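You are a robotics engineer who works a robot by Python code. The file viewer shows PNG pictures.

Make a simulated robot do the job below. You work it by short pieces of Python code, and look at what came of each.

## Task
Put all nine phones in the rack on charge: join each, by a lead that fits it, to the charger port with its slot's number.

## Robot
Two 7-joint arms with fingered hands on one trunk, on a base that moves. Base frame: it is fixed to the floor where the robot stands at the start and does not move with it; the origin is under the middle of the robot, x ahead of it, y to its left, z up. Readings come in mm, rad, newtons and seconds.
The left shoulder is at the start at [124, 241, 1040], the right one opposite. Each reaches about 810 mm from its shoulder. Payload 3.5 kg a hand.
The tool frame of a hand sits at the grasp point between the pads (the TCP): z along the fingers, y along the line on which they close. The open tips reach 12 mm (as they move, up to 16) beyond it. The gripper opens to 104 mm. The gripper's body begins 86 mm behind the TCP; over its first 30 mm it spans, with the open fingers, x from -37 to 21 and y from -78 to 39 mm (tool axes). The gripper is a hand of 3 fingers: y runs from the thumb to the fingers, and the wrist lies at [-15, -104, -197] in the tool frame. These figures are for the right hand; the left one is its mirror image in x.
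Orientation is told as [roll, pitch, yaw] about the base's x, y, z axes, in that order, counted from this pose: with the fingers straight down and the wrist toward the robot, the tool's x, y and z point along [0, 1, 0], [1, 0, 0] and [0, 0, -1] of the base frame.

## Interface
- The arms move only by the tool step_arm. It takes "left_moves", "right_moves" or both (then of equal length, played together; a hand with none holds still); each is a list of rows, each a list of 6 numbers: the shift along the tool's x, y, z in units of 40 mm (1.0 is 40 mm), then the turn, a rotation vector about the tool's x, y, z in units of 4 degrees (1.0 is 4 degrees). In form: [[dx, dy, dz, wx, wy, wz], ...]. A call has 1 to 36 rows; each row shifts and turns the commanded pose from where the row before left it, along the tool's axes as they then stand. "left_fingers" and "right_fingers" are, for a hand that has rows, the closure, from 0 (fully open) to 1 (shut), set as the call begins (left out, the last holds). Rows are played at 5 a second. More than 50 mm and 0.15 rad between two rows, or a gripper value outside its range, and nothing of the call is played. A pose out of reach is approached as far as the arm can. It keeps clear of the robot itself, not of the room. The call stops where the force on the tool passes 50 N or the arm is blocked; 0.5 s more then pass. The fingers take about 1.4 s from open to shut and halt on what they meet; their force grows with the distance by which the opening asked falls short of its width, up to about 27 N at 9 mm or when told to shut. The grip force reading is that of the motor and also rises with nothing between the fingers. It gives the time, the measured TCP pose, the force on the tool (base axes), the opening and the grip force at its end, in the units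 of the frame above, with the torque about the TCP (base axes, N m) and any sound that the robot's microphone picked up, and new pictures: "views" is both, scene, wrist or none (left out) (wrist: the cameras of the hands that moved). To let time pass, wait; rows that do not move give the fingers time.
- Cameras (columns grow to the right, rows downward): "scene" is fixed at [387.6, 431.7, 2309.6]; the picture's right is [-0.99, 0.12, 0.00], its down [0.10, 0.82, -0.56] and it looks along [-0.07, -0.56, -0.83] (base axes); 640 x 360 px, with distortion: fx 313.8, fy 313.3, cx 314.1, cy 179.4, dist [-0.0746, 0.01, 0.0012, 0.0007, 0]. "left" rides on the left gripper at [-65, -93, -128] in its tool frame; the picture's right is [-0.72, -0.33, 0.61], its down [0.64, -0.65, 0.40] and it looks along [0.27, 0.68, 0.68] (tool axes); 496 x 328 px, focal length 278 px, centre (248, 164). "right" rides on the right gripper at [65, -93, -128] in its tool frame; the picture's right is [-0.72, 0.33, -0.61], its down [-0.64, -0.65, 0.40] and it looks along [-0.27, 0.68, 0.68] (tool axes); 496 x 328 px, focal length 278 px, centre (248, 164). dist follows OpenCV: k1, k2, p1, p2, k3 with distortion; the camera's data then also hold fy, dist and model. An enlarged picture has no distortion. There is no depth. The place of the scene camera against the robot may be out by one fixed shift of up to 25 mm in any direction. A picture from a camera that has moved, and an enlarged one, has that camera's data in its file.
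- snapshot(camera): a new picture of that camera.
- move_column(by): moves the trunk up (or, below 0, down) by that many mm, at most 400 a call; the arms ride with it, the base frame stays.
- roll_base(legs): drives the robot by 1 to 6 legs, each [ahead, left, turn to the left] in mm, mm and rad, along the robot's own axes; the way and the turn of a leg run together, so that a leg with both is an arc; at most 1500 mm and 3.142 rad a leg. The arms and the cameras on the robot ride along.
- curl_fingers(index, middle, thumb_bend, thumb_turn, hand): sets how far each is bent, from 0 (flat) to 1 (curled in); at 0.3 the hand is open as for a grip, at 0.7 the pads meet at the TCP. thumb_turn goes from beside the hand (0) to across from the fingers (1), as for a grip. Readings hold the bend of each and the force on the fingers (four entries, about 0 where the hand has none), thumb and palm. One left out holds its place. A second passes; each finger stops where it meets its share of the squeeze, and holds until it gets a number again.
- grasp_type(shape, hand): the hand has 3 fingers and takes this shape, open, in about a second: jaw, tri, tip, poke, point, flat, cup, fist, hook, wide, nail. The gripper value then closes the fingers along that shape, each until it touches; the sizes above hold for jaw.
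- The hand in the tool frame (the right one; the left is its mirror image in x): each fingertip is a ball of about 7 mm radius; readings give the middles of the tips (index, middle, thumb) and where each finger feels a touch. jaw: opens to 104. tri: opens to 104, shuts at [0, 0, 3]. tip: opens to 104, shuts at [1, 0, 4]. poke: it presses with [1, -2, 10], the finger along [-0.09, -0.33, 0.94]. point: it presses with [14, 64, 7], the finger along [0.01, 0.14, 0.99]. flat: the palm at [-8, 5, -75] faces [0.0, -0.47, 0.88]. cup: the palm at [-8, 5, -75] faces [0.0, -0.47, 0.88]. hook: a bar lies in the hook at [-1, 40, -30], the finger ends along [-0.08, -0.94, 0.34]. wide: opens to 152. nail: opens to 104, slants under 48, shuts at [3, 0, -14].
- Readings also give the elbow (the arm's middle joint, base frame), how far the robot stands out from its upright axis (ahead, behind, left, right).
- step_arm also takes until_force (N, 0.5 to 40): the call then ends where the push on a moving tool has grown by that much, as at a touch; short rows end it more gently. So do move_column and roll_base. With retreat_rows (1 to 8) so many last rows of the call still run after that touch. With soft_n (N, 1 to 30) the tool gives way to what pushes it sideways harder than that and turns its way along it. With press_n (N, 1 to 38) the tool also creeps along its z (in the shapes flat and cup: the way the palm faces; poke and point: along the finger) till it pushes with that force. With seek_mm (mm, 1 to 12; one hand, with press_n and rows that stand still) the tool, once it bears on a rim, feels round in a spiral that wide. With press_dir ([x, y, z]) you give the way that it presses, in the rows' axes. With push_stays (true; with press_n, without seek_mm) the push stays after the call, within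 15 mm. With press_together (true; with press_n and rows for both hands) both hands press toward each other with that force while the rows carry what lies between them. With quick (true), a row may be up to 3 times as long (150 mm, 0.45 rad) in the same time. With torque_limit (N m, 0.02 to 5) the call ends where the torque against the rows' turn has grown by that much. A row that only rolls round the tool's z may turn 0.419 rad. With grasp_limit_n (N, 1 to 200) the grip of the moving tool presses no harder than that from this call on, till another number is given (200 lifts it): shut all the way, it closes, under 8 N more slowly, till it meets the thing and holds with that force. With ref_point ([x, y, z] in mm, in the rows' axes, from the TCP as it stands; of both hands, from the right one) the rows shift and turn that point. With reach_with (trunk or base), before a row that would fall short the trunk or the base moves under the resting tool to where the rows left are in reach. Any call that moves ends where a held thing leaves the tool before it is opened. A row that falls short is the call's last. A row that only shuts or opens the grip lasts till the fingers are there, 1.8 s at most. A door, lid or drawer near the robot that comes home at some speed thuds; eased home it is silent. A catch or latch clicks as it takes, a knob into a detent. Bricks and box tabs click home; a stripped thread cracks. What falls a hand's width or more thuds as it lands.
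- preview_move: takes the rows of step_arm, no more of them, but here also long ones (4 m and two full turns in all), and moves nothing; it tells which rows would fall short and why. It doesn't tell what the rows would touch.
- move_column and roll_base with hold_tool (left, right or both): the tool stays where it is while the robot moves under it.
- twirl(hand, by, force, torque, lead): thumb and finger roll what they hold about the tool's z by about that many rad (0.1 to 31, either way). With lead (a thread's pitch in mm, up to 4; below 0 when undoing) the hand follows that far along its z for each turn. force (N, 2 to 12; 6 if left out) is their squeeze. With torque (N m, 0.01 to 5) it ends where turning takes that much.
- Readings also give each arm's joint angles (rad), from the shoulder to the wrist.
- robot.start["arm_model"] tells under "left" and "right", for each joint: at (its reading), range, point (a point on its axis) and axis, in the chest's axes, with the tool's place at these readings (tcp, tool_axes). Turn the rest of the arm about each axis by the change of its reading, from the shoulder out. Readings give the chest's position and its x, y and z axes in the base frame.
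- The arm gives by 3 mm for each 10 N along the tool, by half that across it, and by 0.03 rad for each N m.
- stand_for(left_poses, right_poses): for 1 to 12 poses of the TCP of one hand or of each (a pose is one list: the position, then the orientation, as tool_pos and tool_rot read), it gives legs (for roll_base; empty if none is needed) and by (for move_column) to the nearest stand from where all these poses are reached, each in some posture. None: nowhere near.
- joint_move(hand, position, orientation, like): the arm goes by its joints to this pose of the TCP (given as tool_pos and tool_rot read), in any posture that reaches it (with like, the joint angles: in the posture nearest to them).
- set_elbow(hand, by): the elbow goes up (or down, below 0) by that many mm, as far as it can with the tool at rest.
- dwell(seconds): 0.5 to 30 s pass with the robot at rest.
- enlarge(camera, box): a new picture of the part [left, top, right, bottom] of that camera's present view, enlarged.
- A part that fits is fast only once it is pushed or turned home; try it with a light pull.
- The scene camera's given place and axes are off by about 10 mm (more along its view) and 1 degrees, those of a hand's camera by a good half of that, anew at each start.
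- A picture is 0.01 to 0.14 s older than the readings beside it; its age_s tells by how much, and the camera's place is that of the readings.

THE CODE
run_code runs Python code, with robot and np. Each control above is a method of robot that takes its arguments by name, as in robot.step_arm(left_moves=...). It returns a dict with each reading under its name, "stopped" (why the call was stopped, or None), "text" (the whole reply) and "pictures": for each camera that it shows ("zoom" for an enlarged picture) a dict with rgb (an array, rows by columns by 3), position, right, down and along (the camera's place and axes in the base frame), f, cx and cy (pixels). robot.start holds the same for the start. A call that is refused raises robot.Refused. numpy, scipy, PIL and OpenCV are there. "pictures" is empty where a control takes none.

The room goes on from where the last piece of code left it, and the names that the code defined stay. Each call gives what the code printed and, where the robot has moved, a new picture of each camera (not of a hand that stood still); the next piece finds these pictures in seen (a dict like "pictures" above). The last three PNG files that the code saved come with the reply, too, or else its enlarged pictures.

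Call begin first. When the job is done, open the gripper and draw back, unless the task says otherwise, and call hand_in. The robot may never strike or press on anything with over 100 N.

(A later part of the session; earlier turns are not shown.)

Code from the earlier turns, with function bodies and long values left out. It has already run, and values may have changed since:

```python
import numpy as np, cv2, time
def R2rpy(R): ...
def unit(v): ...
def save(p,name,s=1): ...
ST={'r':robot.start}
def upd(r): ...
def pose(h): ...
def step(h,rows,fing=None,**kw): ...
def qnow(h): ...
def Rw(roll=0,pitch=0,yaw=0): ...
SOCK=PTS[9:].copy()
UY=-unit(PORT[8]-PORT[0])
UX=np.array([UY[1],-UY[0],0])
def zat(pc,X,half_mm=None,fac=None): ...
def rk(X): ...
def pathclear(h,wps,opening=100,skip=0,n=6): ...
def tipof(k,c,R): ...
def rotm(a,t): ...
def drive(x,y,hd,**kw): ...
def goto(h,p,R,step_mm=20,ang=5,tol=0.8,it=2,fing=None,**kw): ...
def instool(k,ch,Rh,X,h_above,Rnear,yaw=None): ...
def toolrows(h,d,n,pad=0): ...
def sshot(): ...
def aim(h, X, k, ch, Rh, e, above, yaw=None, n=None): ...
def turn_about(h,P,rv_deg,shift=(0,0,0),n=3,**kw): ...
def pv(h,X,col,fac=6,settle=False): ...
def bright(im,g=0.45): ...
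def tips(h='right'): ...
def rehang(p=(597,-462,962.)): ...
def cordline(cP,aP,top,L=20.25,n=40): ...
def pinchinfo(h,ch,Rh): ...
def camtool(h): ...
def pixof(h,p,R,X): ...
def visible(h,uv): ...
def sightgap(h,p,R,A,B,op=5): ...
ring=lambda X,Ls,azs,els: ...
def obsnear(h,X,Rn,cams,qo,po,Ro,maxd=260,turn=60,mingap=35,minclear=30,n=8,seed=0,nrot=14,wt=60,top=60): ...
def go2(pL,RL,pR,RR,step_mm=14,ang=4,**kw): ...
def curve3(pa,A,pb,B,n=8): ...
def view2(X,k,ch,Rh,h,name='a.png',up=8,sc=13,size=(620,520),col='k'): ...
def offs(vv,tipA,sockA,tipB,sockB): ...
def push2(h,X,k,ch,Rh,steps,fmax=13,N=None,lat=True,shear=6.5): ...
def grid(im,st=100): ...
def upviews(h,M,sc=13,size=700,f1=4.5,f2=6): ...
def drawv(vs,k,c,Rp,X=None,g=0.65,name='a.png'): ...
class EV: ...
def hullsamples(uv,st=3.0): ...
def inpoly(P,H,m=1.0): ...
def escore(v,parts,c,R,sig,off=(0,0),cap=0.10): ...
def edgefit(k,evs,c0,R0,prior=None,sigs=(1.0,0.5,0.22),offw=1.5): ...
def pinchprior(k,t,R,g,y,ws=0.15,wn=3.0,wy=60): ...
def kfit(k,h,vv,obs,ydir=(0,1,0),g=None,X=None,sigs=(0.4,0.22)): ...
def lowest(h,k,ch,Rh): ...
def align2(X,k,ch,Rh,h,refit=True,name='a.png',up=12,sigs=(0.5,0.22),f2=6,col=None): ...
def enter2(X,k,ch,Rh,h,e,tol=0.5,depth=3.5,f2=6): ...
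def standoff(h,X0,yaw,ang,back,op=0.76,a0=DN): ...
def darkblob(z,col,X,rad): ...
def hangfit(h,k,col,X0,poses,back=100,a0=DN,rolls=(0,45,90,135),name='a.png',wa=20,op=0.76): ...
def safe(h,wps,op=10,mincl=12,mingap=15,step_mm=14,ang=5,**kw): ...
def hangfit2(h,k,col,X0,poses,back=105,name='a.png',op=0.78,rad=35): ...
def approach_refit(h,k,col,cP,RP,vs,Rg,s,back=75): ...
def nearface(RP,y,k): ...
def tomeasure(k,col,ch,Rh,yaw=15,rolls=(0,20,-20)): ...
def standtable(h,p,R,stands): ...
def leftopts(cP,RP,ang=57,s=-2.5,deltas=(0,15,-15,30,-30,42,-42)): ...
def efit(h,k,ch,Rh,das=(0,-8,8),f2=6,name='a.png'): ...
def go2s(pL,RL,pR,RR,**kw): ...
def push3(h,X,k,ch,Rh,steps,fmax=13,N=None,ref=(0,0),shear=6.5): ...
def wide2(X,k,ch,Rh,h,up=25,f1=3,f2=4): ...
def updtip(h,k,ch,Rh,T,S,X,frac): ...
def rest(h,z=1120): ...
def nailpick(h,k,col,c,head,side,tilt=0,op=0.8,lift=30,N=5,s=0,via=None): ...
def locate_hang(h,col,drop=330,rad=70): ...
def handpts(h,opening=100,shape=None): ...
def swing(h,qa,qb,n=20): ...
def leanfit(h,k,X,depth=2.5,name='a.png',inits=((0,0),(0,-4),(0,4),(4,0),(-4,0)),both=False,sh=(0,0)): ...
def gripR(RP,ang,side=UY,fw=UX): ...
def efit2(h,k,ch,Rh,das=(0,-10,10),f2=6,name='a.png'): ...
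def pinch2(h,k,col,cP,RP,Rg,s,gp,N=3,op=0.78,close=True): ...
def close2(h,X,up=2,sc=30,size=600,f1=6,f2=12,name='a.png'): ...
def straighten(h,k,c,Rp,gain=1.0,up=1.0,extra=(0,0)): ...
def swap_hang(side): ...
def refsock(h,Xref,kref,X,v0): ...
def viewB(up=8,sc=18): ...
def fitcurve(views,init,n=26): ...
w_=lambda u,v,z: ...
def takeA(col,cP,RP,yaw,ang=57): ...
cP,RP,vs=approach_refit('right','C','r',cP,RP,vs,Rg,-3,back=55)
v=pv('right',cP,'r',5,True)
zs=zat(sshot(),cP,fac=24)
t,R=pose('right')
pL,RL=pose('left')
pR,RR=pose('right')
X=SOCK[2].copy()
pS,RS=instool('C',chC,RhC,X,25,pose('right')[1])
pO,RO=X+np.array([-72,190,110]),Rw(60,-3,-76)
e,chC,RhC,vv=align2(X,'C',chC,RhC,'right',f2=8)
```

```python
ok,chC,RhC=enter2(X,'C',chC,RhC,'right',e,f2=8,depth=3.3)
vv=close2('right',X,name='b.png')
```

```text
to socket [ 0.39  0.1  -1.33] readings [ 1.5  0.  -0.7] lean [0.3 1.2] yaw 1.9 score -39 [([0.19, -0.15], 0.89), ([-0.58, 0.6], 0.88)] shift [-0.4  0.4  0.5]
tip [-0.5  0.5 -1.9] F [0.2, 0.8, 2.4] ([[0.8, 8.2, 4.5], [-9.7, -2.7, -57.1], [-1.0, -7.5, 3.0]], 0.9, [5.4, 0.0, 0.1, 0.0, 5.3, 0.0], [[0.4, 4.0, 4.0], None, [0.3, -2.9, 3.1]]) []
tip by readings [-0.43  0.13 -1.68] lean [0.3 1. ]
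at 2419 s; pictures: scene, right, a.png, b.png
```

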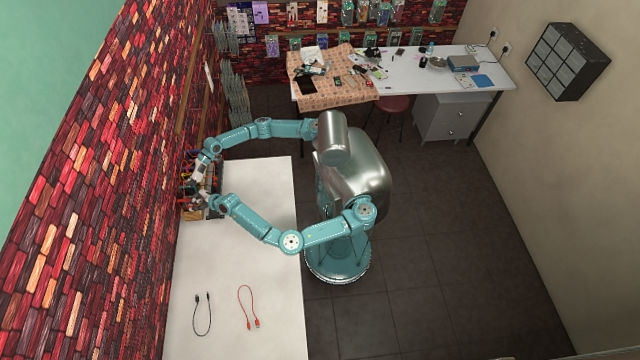

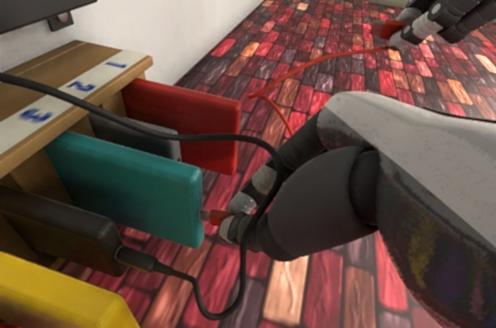

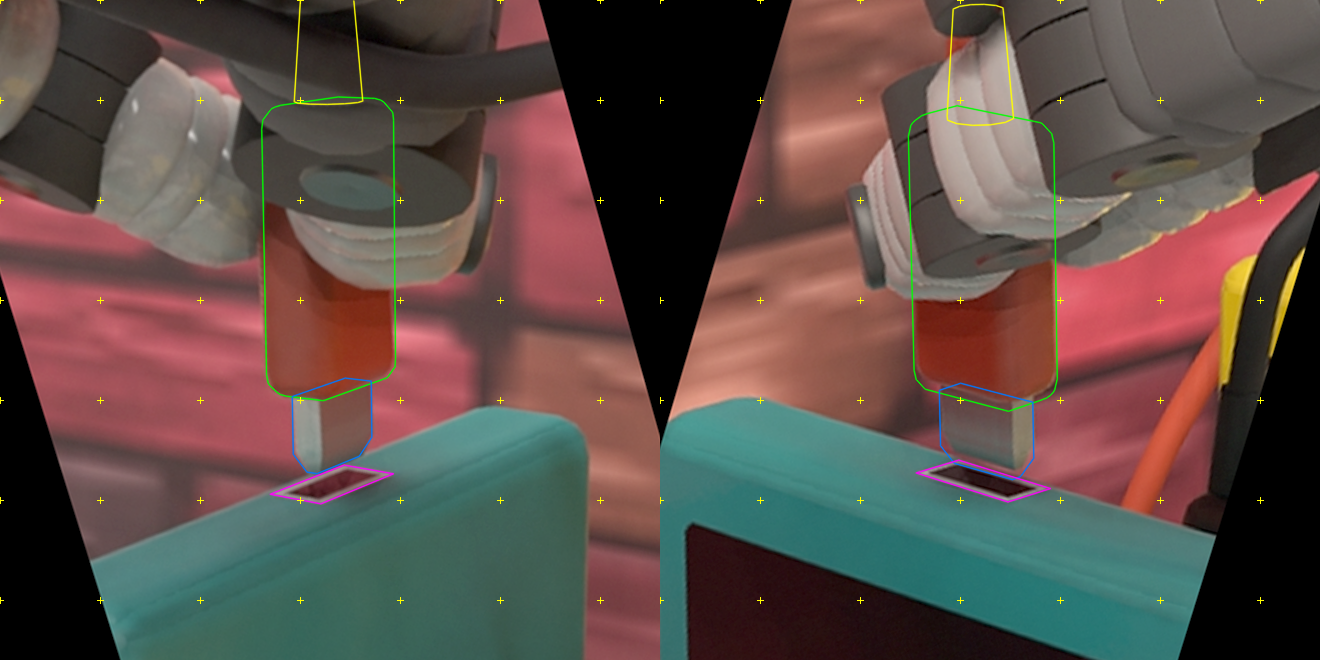

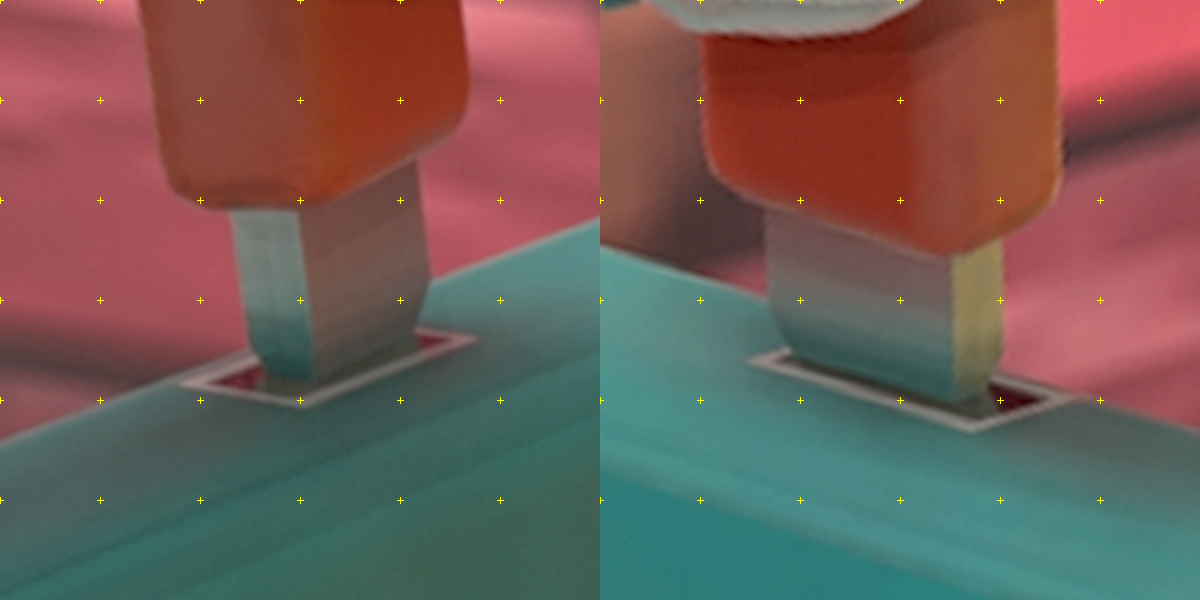

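```python
r=step('right',toolrows('right',np.array([0,0,5.0]),3,2),grasp_limit_n=7); print(r['right_wrist_force'],tips('right'))
chC,RhC,vv=efit2('right','C',chC,RhC,das=(0,-6,6),f2=8,name=None)
e,chC,RhC,vv=align2(X,'C',chC,RhC,'right',f2=8)
```

```text
[-0.8, -0.3, 0.2] ([[0.8, 8.2, 4.5], [-8.9, -2.0, -57.8], [-1.2, -7.2, 3.4]], 0.0, [6.8, 0.0, 0.0, 0.0, 6.9, 0.1], [[0.0, 4.2, 4.3], None, [-0.4, -3.6, 2.7]])
0 -46.7 [ 1.94 -0.3   9.47] [ 0.8  -0.12  0.59] [-0.17  0.11  0.05  0.04]
-6 -45.8 [ 1.81 -0.27  9.44] [ 0.8  -0.11  0.6 ] [-0.11  0.26  0.16  0.15]
6 -45.5 [ 2.09 -0.23  9.55] [ 0.8  -0.12  0.58] [-0.   -0.04 -0.06 -0.15]
Traceback (most recent call last):
  File "code400", line 2, in <module>
    chC,RhC,vv=efit2('right','C',chC,RhC,das=(0,-6,6),f2=8,name=None)
               ~~~~~^^^^^^^^^^^^^^^^^^^^^^^^^^^^^^^^^^^^^^^^^^^^^^^^^
  File "code300", line 9, in efit2
    s,c,Rp,off=min(out,key=lambda a:a[0]); drawv(vv,k,c,Rp,name=name); ch,Rh=R.T@(c-t),R.T@Rp; pinchinfo(h,ch,Rh); return ch,Rh,vv
                                           ~~~~~^^^^^^^^^^^^^^^^^^^^^
  File "code189", line 18, in drawv
    save(np.hstack(ims),name)
    ~~~~^^^^^^^^^^^^^^^^^^^^^
ValueError: unknown file extension:
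at 2421 s; pictures: scene, right, 3435_zoom.png, 3437_zoom.png
```

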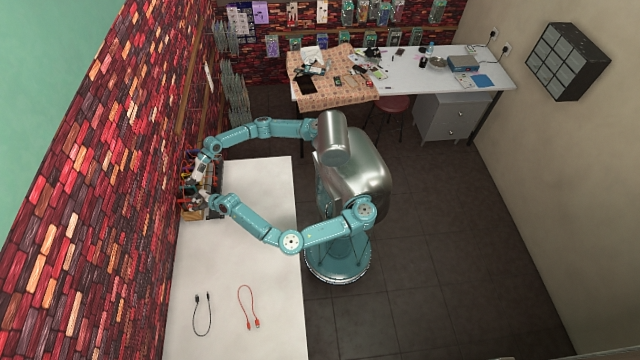

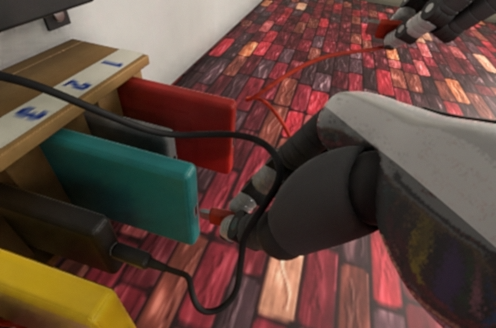

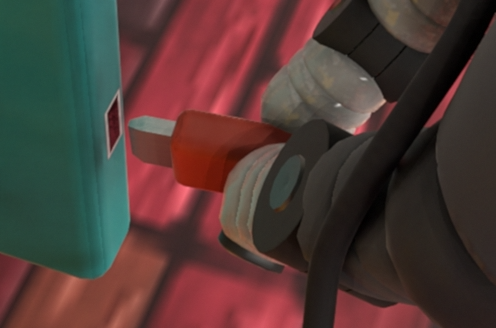

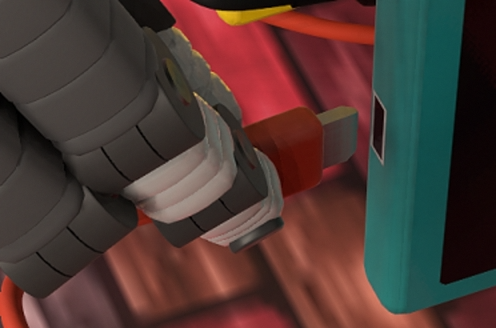

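```python
chC=np.array([1.94,-0.3,9.47]); a=unit(np.array([0.8,-0.12,0.59])); th=unit(RhC[:,2]-a*(RhC[:,2]@a)); RhC=np.array([a,np.cross(th,a),th]).T
e,chC,RhC,vv=align2(X,'C',chC,RhC,'right',f2=8,name=None)
r,ang=aim('right',X,'C',chC,RhC,e,2.8); print(ang)
t,R=pose('right'); r=turn_about('right',t+R@tipof('C',chC,RhC),UY*2.0+UX*1.5,n=2)
for i in range(3):
    e,chC,RhC,vv=align2(X,'C',chC,RhC,'right',f2=8)
    if np.linalg.norm(e[:2]-UX[:2]*0.3)<0.6: break
    r=step('right',toolrows('right',[(e[0]-0.3)*0.8,e[1]*0.8,(e[2]+2.0)*0.7],1,1))
r=step('right',toolrows('right',[(e[0]-0.3)*0.7,e[1]*0.7,e[2]+0.3],2)+toolrows('right',[0,0,-3.3],3,2)); t,R=pose('right')
print('tip',np.round(rk(t+R@tipof('C',chC,RhC))-rk(X),1),'F',r['right_wrist_force'],tips('right'))
vv=close2('right',X,name='b.png')
```

```text
to socket [-0.08  1.   -3.09] readings [-0.2  1.  -2.2] lean [-1.1  4. ] yaw 2.2 score -47 [([-0.05, 0.15], 0.95), ([0.13, 0.03], 0.93)] shift [-0.   0.1  0. ]
4.6694892223856925
to socket [-1.45 -1.12 -2.76] readings [-1.  -1.1 -2.3] lean [ 1.7 -0.4] yaw 1.2 score -49 [([0.0, 0.09], 0.91), ([-0.18, 0.26], 0.9)] shift [0.  0.4 0.3]
to socket [-1.43 -0.26 -2.68] readings [-1.4 -0.5 -2.1] lean [ 1.6 -0.2] yaw 1.3 score -49 [([0.01, 0.02], 0.91), ([0.09, 0.2], 0.9)] shift [0.1 0.1 0.1]
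to socket [ 0.69  0.76 -1.65] readings [ 1.   0.5 -1.1] lean [ 1.6 -0.3] yaw 1.2 score -47 [([-0.01, -0.06], 0.86), ([-0.07, 0.25], 0.89)] shift [-0.1  0.1  0.2]
tip [-1.1  0.9 -1.7] F [-1.7, 0.4, 3.1] ([[0.1, 9.1, 4.4], [-8.9, -2.0, -57.8], [-1.2, -7.2, 3.4]], 0.0, [7.0, 0.0, 0.0, 0.0, 7.1, 0.0], [[-0.2, 4.6, 3.9], None, [-0.7, -2.9, 3.3]])
at 2425 s; pictures: scene, right, a.png, b.png
```

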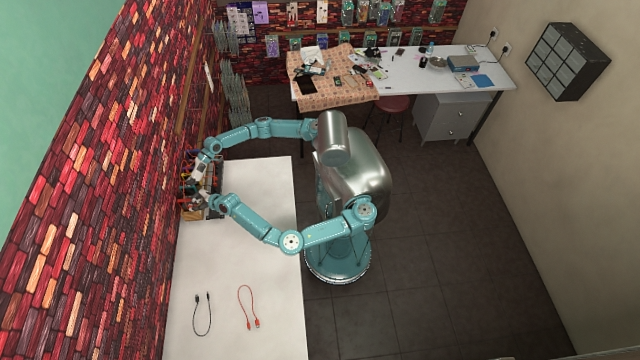

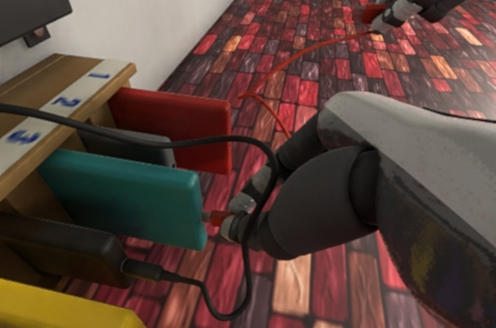

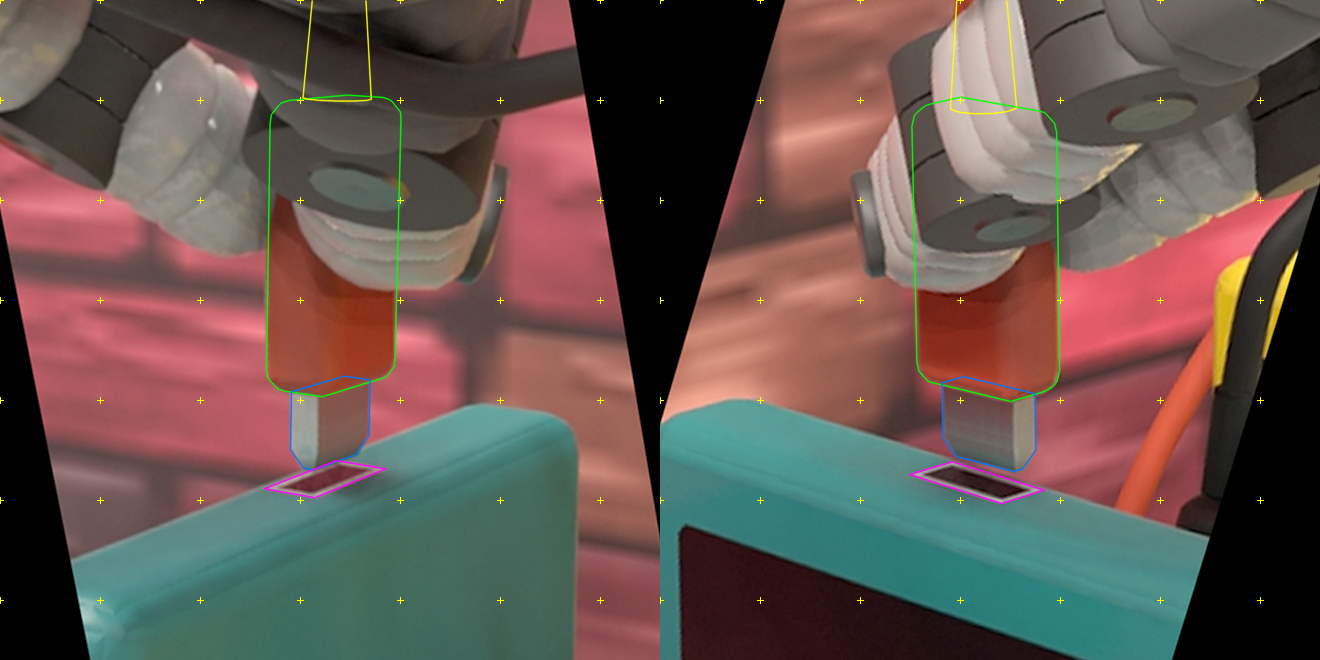

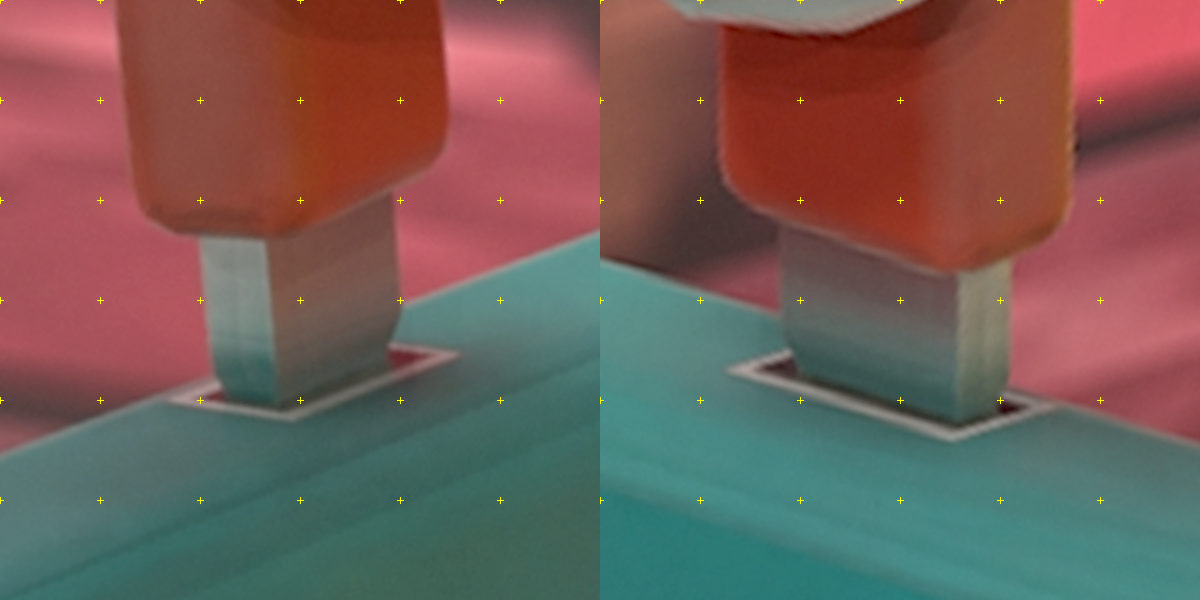

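```python
r=turn_about('right',X,UY*3.5+UX*2.0,shift=UX*0.6+[0,0,-0.8],n=3); print(r['right_wrist_force'])
t,R=pose('right'); ref=(rk(t+R@tipof('C',chC,RhC))-rk(X))[:2]; print(ref)
ok=push3('right',X,'C',chC,RhC,[1.5,1.5,1.5],fmax=5.5,N=8,ref=(0.8,0.3))
c,Rp,vv=leanfit('right','C',X,sh=(1,0),depth=2,inits=((0,0),(-4,2)),both=True)
```

```text
[0.6, -0.6, 2.6]
[-2.27  1.55]
tip [-0.8  1.5 -3.8] F [-0.3 -0.1  3.8] ff 8.5 0.1 8.4 [0.1 9.1 4.4] [-2.3 -6.7  3.6] None []
tip [-0.1 -0.3 -4.8] F [-0.7  1.   5.3] ff 8.6 0.0 8.0 [0.1 9.1 4.4] [-2.2 -5.5  3.2] None []
tip [ 1.8  1.1 -3.5] F [-0.9  1.5  6.2] ff 8.6 0.0 8.2 [0.1 9.1 4.4] [-2.2 -5.5  3.2] None []
-35.3 tip [ 0.1 -1.2 -1.5] lean [6.8 3.2] yaw 0.7 [ 0.1 -0.2  0.3  0.3]
-29.3 tip [ 1.4 -0.2 -1.5] lean [ 1.2 -0.5] yaw 0.8 [ 0.2 -0.3  0.3  0.1]
at 2428 s; pictures: scene, right, a.png
```

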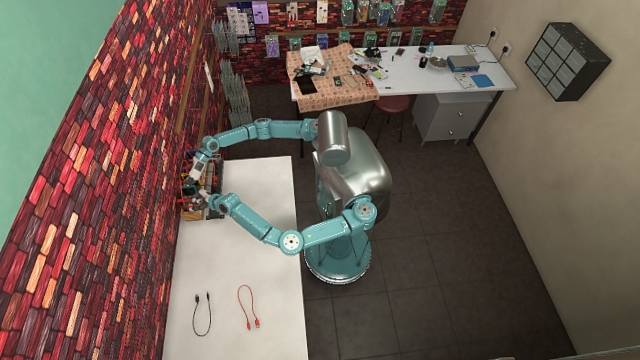

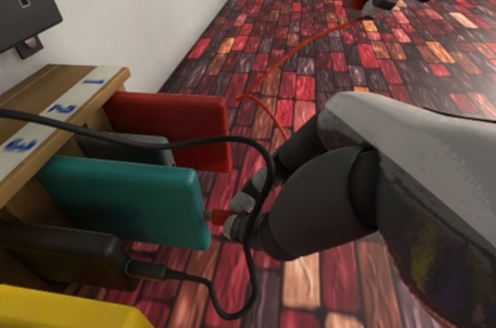

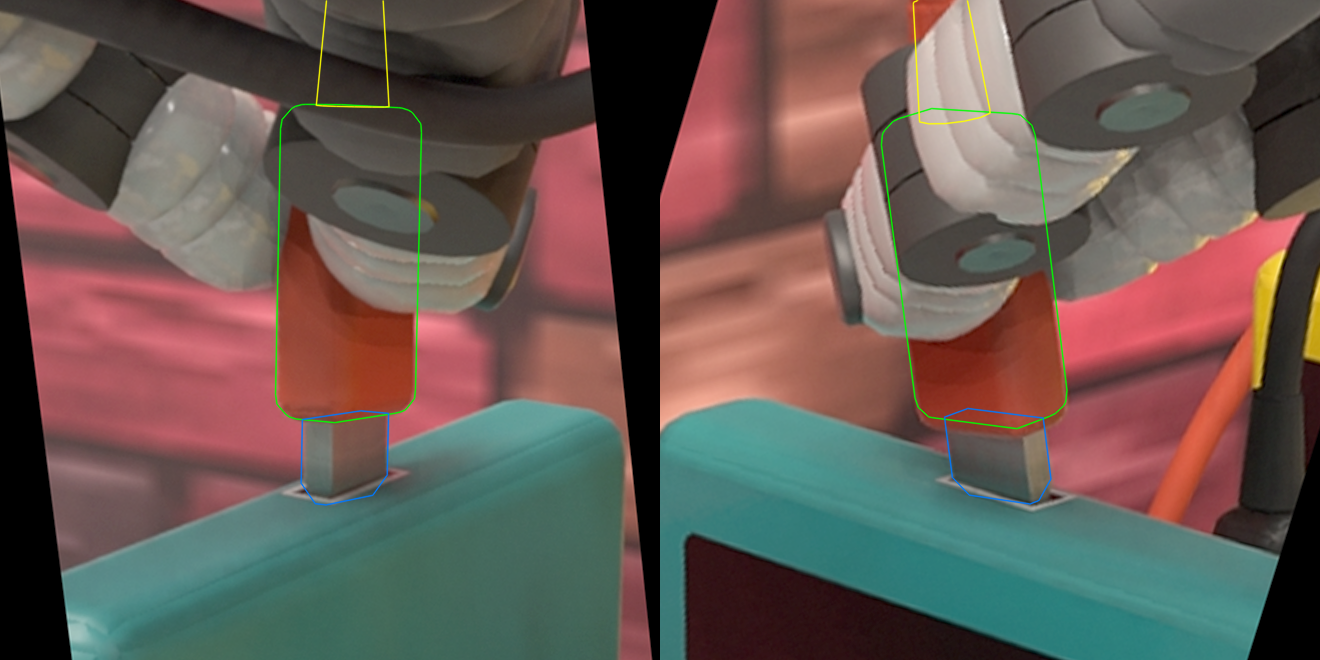

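```python
straighten('right','C',c,Rp,0.8,0.5)
c,Rp,vv=leanfit('right','C',X,sh=(0.3,-1),depth=2.2,inits=((0,0),(3,2),(-3,0)),both=True)
t,R=pose('right'); chC,RhC=R.T@(c-t),R.T@Rp; pinchinfo('right',chC,RhC)
```

```text
after turn [-1.3, 0.9, 6.5] [[0.1, 9.1, 4.4], [-9.0, -2.0, -58.9], [-2.5, -6.1, 2.4]] []
-32.3 tip [ 0.2 -1.5 -1.7] lean [2.3 2.9] yaw 1.2 [ 0.1 -0.3  0.3  0.4]
-32.2 tip [ 0.1 -1.5 -1.7] lean [2.4 3.4] yaw 1.1 [ 0.1 -0.2  0.3  0.5]
-32.2 tip [ 0.  -1.5 -1.6] lean [2.  2.8] yaw 0.9 [ 0.1 -0.3  0.2  0.5]
pinch centre in plug frame [-4.2 -2.9  0.8] pinch line [-0.06  0.02 -1.  ]
at 2430 s; pictures: scene, right, a.png
```

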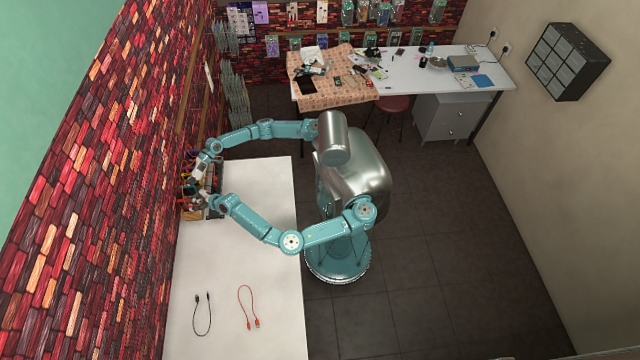

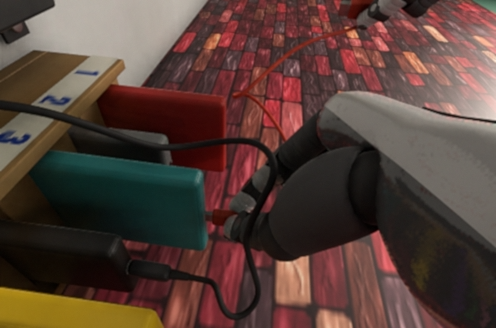

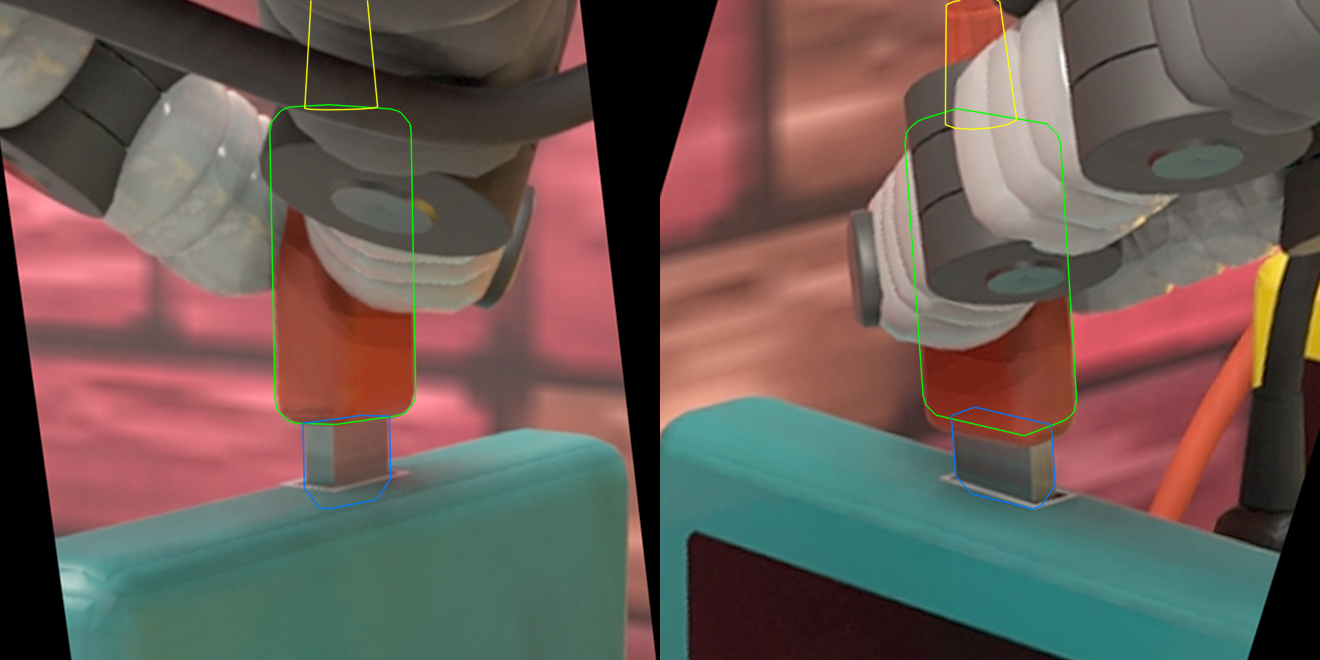

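```python
r=turn_about('right',tipof('C',c,Rp)+[0,0,1.5],UX*2.2-UY*1.0,n=2); t,R=pose('right'); ref=(rk(t+R@tipof('C',chC,RhC))-rk(X))[:2]; print(ref,r['right_wrist_force'])
ok=push3('right',X,'C',chC,RhC,[1.5,1.5,1.5,1.5,1.5],fmax=10,N=9,ref=(ref+np.array([0.2,-1.5]))/2)
c,Rp,vv=leanfit('right','C',X,sh=(0.3,-1.3),depth=6.2 if ok else 3,inits=((0,0),(3,2)),both=True)
```

```text
[ 0.04 -0.27] [-1.3, 0.4, 4.9]
tip [-0.2 -0.7 -2.9] F [-1.1  0.2  5.8] ff 9.7 0.1 9.4 [0.1 9.1 4.4] [-3.  -6.4  2.5] None []
tip [ 0.6 -0.5 -3.9] F [-2.3  0.6  7.6] ff 9.8 0.0 9.5 [ 1.2 10.1  3.9] [-2.9 -5.   2.1] None []
tip [-0.6 -0.7 -3.9] F [-1.8  0.7  8.3] ff 9.6 0.1 9.5 [ 1.2 10.1  3.9] [-2.9 -5.   2.1] None []
tip [-0.7 -1.  -5. ] F [-2.8  0.6  9. ] ff 9.8 0.1 9.7 [ 1.2 10.1  3.9] [-3.6 -5.   2.3] None []
tip [-0.2 -1.1 -5.5] F [-3.4  0.4  9.3] ff 10.0 0.1 9.8 [ 1.2 10.1  3.9] [-3.6 -5.   2.3] None []
-25.7 tip [ 1.2 -1.6 -3.4] lean [-1.3  3.1] yaw 1.3 [-0.1  0.4  0.2 -0.5]
-25.4 tip [ 1.  -1.5 -3.2] lean [-1.   2.3] yaw 1.6 [-0.   0.5  0.1 -0.3]
at 2435 s; pictures: scene, right, a.png
```

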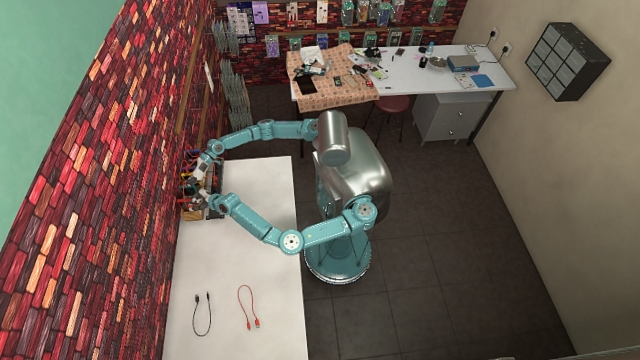

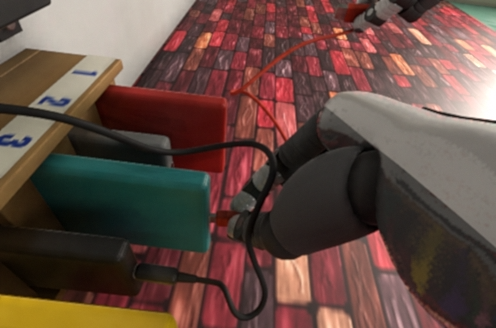

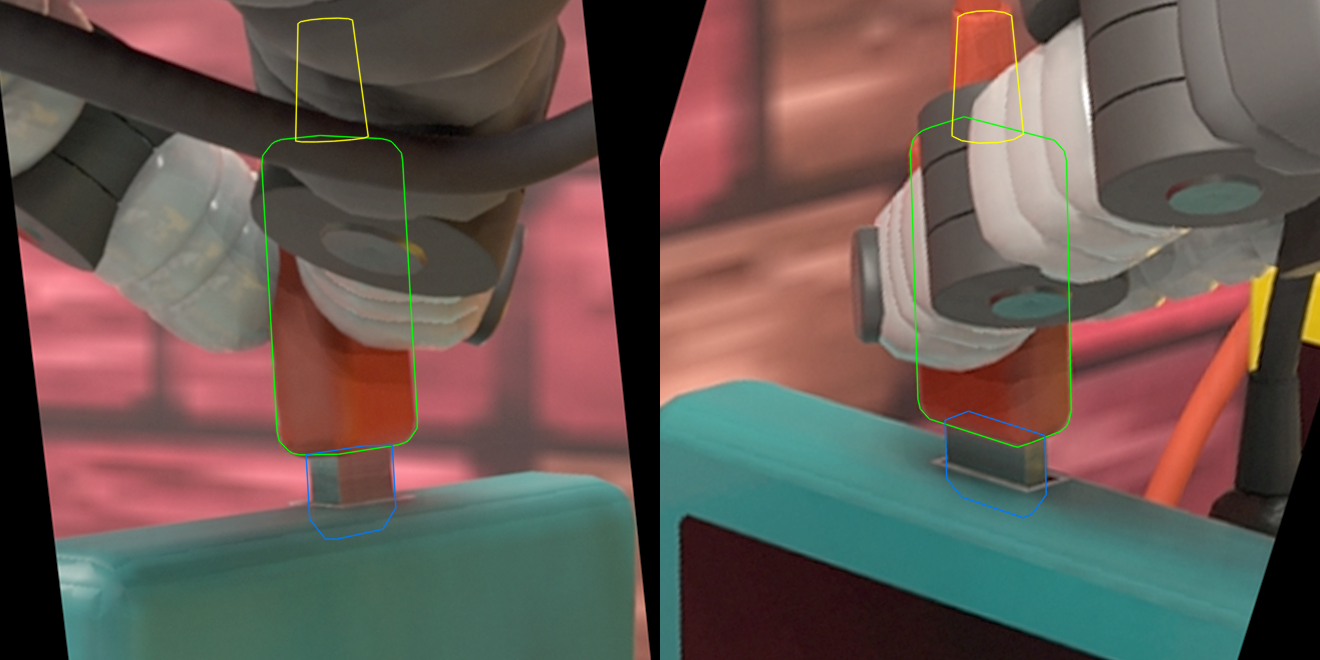

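```python
for i in range(5):
    F=np.array(ST['r']['right_wrist_force'])
    if F[2]<2.0: break
    r=step('right',toolrows('right',np.array([-0.4,0,min(3,(F[2]-1.0)*0.7)]),2,1)); print(r['right_wrist_force'])
r=step('right',[[0.0]*6]*6,0.84); print(tips('right'))
c,Rp,vv=leanfit('right','C',X,sh=(0.8,-1.2),depth=3,inits=((0,0),(5,2),(-4,2)),both=True)
t,R=pose('right'); chC,RhC=R.T@(c-t),R.T@Rp; pinchinfo('right',chC,RhC)
```

```text
[-2.1, 0.2, 6.0]
[-0.9, 1.1, 2.9]
[-0.1, 1.2, 2.5]
[-1.3, 0.2, 2.1]
[-1.1, 1.1, 0.2]
([[0.4, 16.5, 4.6], [-9.0, -4.4, -48.6], [0.2, -16.2, 2.9]], 19.3, [0.0, 0.0, 0.0, 0.0, 0.1, 0.0], [[0.4, 6.0, 3.2], None, [-3.5, -1.2, 3.5]])
-44.8 tip [ 0.  -0.2 -3.8] lean [-0.4 -0.8] yaw 1.5 [-0.3  0.6  0.4 -0.6]
-44.4 tip [ 0.1 -0.1 -3.6] lean [-0.5 -0.9] yaw 1.4 [-0.2  0.8  0.5 -0.5]
-43.6 tip [ 0.1  0.  -3.5] lean [-0.6 -0.9] yaw 1.2 [-0.1  0.9  0.6 -0.5]
pinch centre in plug frame [-1.3 -2.8  2.8] pinch line [-0.21  0.06 -0.98]
at 2441 s; pictures: scene, right, a.png
```

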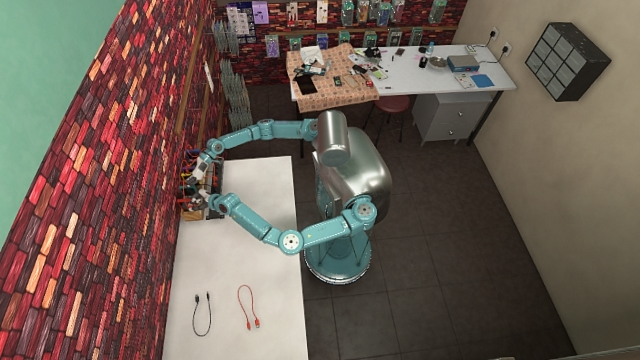

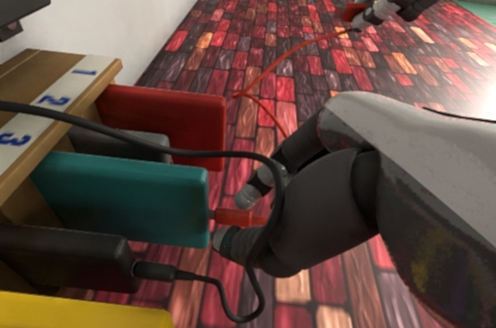

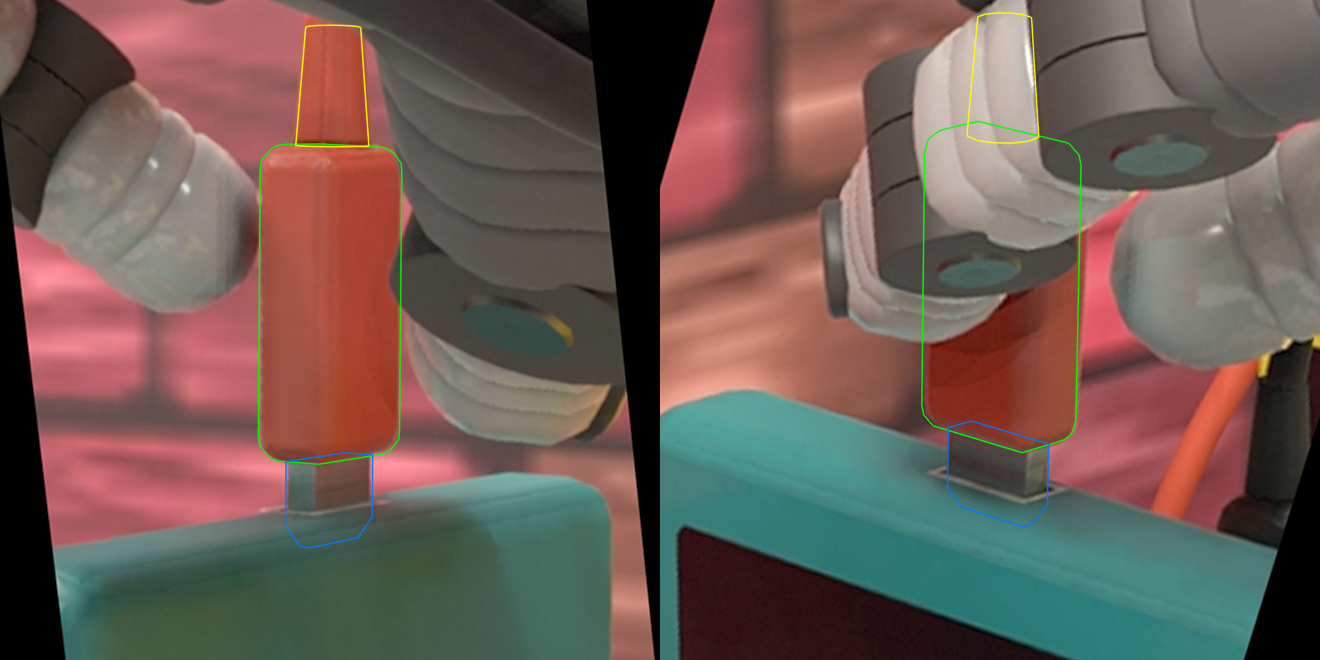

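```python
Rg=rotm(UX,np.radians(4))@gripR(Rp,56); pg=c-Rp[:,0]*3.5+UX*0.5-Rg@np.array([0.2,0.2,3.9])
r=goto('right',pg,Rg,3,it=2,tol=0.6)
c,Rp,vv=leanfit('right','C',X,sh=(0,-0.2),depth=3.5,inits=((0,0),),both=True,name=None); t,R=pose('right'); chC,RhC=R.T@(c-t),R.T@Rp; pinchinfo('right',chC,RhC)
r=step('right',[[0.0]*6]*5,1.0,grasp_limit_n=6); print(r['right_wrist_force'],tips('right'))
c,Rp,vv=leanfit('right','C',X,sh=(0,-0.2),depth=3.5,inits=((0,0),(0,3)),both=True); t,R=pose('right'); chC,RhC=R.T@(c-t),R.T@Rp; pinchinfo('right',chC,RhC)
```

```text
-41.2 tip [ 0.4 -0.1 -3.1] lean [-1.3 -0.6] yaw 1.9 [-0.  -0.3  0.6  0.1]
pinch centre in plug frame [-3.5 -0.3  0.5] pinch line [-0.04  0.05 -1.  ]
[0.1, -0.2, 1.2] ([[2.2, 9.1, 3.3], [-8.0, -2.2, -57.2], [0.6, -9.5, 3.0]], 3.4, [5.6, 0.0, 0.0, 0.0, 5.4, 0.1], [[1.1, 4.2, 3.0], None, [0.2, -3.7, 3.1]])
-30.4 tip [ 0.3 -0.7 -2.8] lean [-1.8 -0.2] yaw 1.3 [ 0.3 -0.1  0.4  0.3]
-30.3 tip [ 0.5 -0.8 -2.8] lean [-2.4  0.4] yaw 0.6 [ 0.2 -0.1  0.4  0.2]
pinch centre in plug frame [-2.6 -0.9  0.4] pinch line [-0.   -0.03 -1.  ]
at 2452 s; pictures: scene, right, a.png
```

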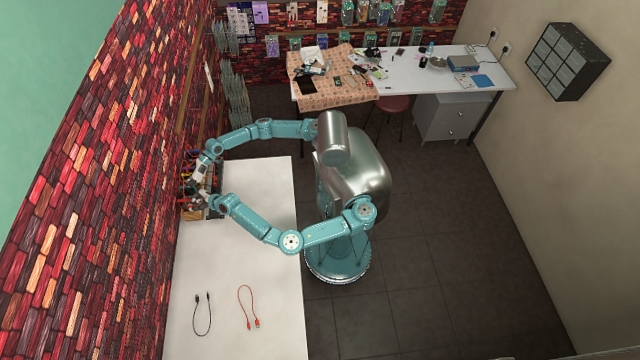

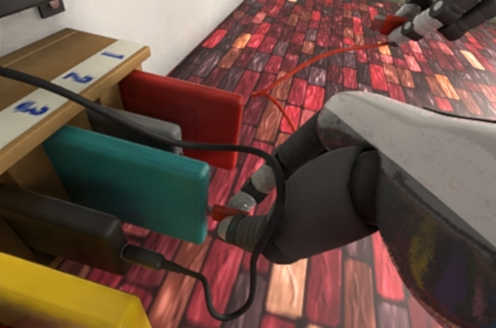

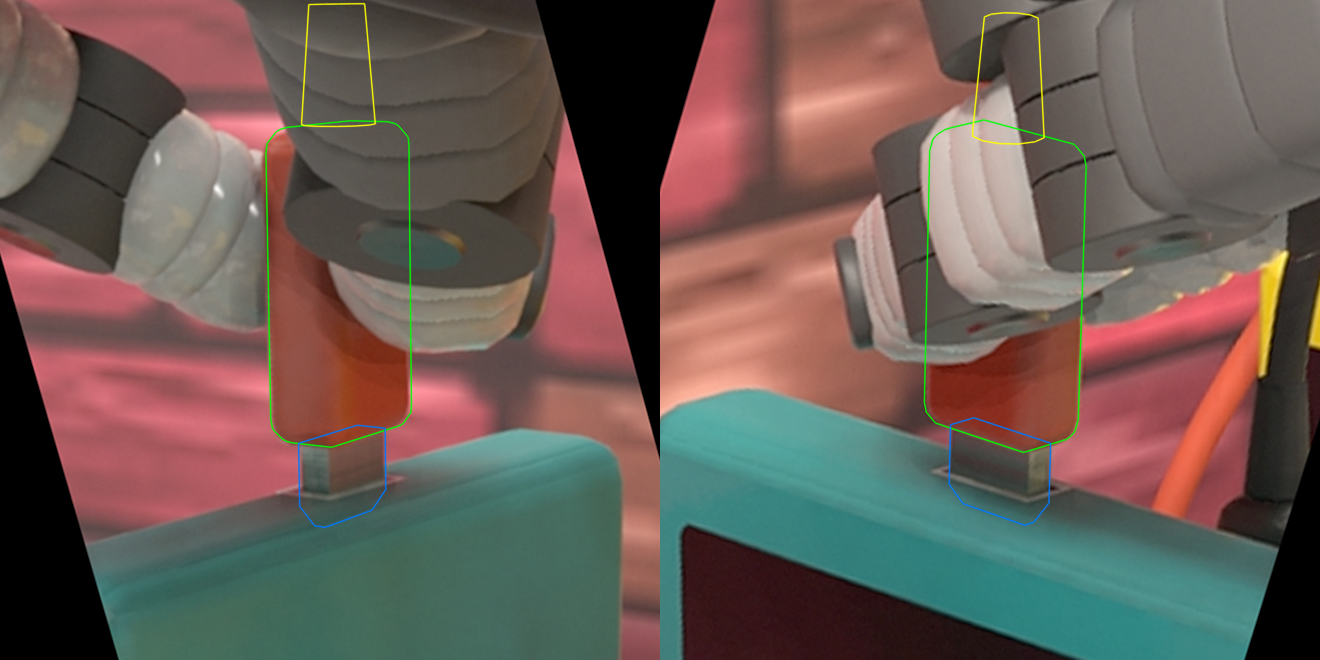

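```python
r=step('right',[[0.0]*6]*3,1.0,grasp_limit_n=9)
ok=push3('right',X,'C',chC,RhC,[2,2,2,2,1.5,1.5,1.5,1.5],fmax=12,N=9,ref=(1.2,-1.0))
vv=close2('right',X,up=4,sc=22)
```

```text
tip [ 0.9 -1.5 -4.7] F [-0.4  0.7  2.6] ff 8.5 0.1 8.3 [0.7 8.2 4.3] [-0.5 -7.6  3.2] None []
tip [ 0.7 -0.6 -4.8] F [-0.5  1.1  3.2] ff 8.5 0.0 8.1 [0.9 9.  4.2] [-1.3 -8.2  3.3] None []
tip [ 1.1  0.3 -4.6] F [-1.4 -0.1  5.7] ff 8.4 0.1 8.4 [0.9 9.  4.2] [-1.7 -7.5  3. ] None []
tip [-0.2 -0.8 -6.3] F [-0.8  0.7  6.9] ff 8.8 0.0 8.2 [0.9 9.  4.2] [-1.3 -7.9  2.2] None []
tip [ 0.2 -0.4 -6.7] F [-1.2  1.1  7.3] ff 8.6 0.1 8.6 [0.9 9.  4.2] [-3.5 -6.6  2.7] None []
tip [ 1.  -0.4 -9.2] F [-2.3  1.1  8.7] ff 8.7 0.1 9.3 [0.9 9.  4.2] [-3.5 -6.6  2.7] None []
tip [ 1.3 -1.4 -8.1] F [-2.8  1.3  9.8] ff 9.0 0.1 9.7 [0.9 9.  4.2] [-3.5 -6.6  2.7] None []
tip [  1.5   0.1 -10. ] F [-2.6  1.1 10.8] ff 9.2 0.1 9.4 [0.9 9.  4.2] [-3.5 -7.4  1.4] None []
at 2459 s; pictures: scene, right, a.png
```

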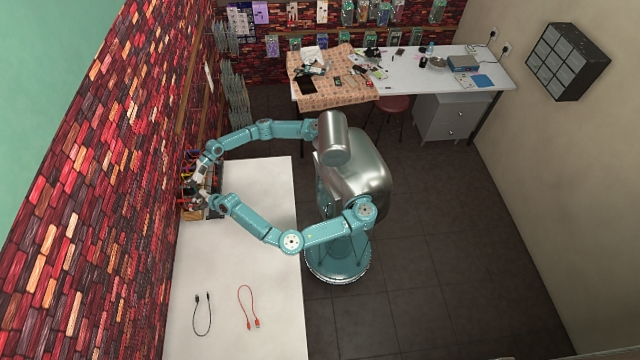

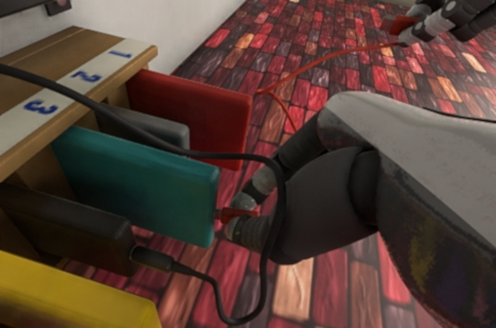

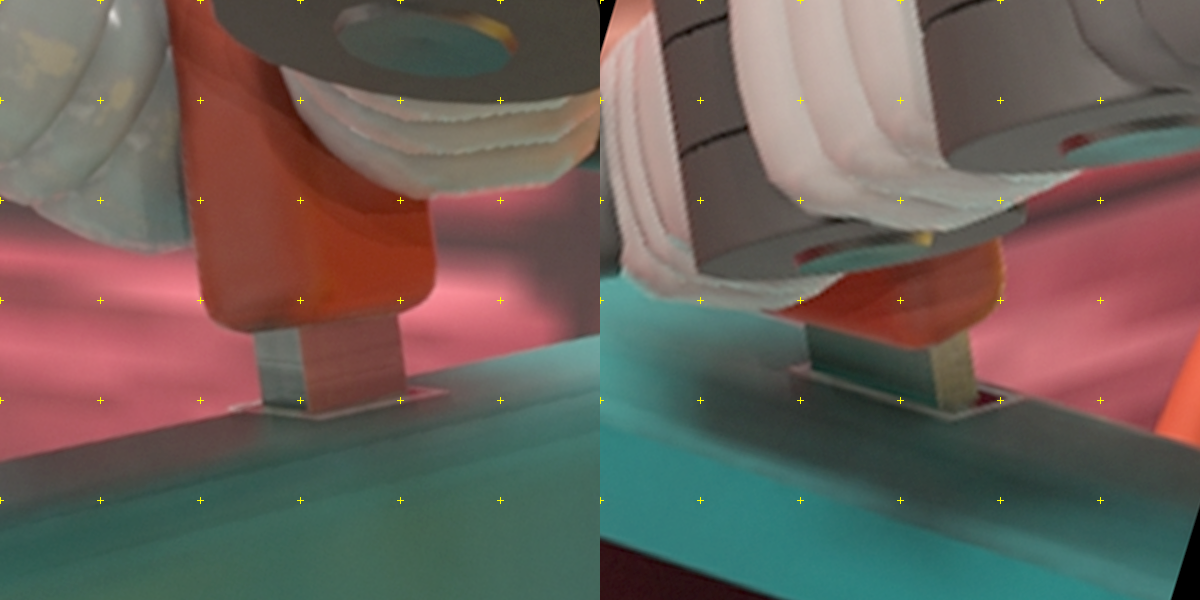

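```python
import inspect
r=upd(robot.dwell(seconds=0.5)); print(r['right_wrist_force'],tips('right'),r['right_finger forces'])
c,Rp,vv=leanfit('right','C',X,3.0,inits=((0,0),(0,6),(0,9),(3,6),(-3,6)),both=True)
t,R=pose('right'); print(rk(t)-rk(X), np.degrees(R2rpy(R)))
```

```text
[-2.3, 1.6, 10.3] ([[0.9, 9.0, 4.2], [-7.7, -2.3, -58.9], [-3.5, -7.4, 1.4]], 1.8, [9.0, 0.0, 0.0, 0.0, 9.5, 0.0], [[-0.4, 4.8, 4.1], None, [-3.2, -1.1, 3.5]]) [9.0, 0.0, 0.0, 0.0, 9.5, 0.0]
-24.3 tip [ 1.2 -1.3 -3.5] lean [2.7 9.6] yaw 0.2 [ 0.2 -0.  -0.1  0.1]
-23.1 tip [ 1.5 -1.  -3.3] lean [1.  8.1] yaw -0.1 [0.3 0.2 0.2 0.1]
-22.8 tip [ 1.5 -1.1 -3.4] lean [0.1 7.6] yaw -0.3 [0.2 0.1 0.  0. ]
[-1.77 -0.56 13.73] [-57.18  -4.81  90.13]
at 2459 s; pictures: scene, a.png
```

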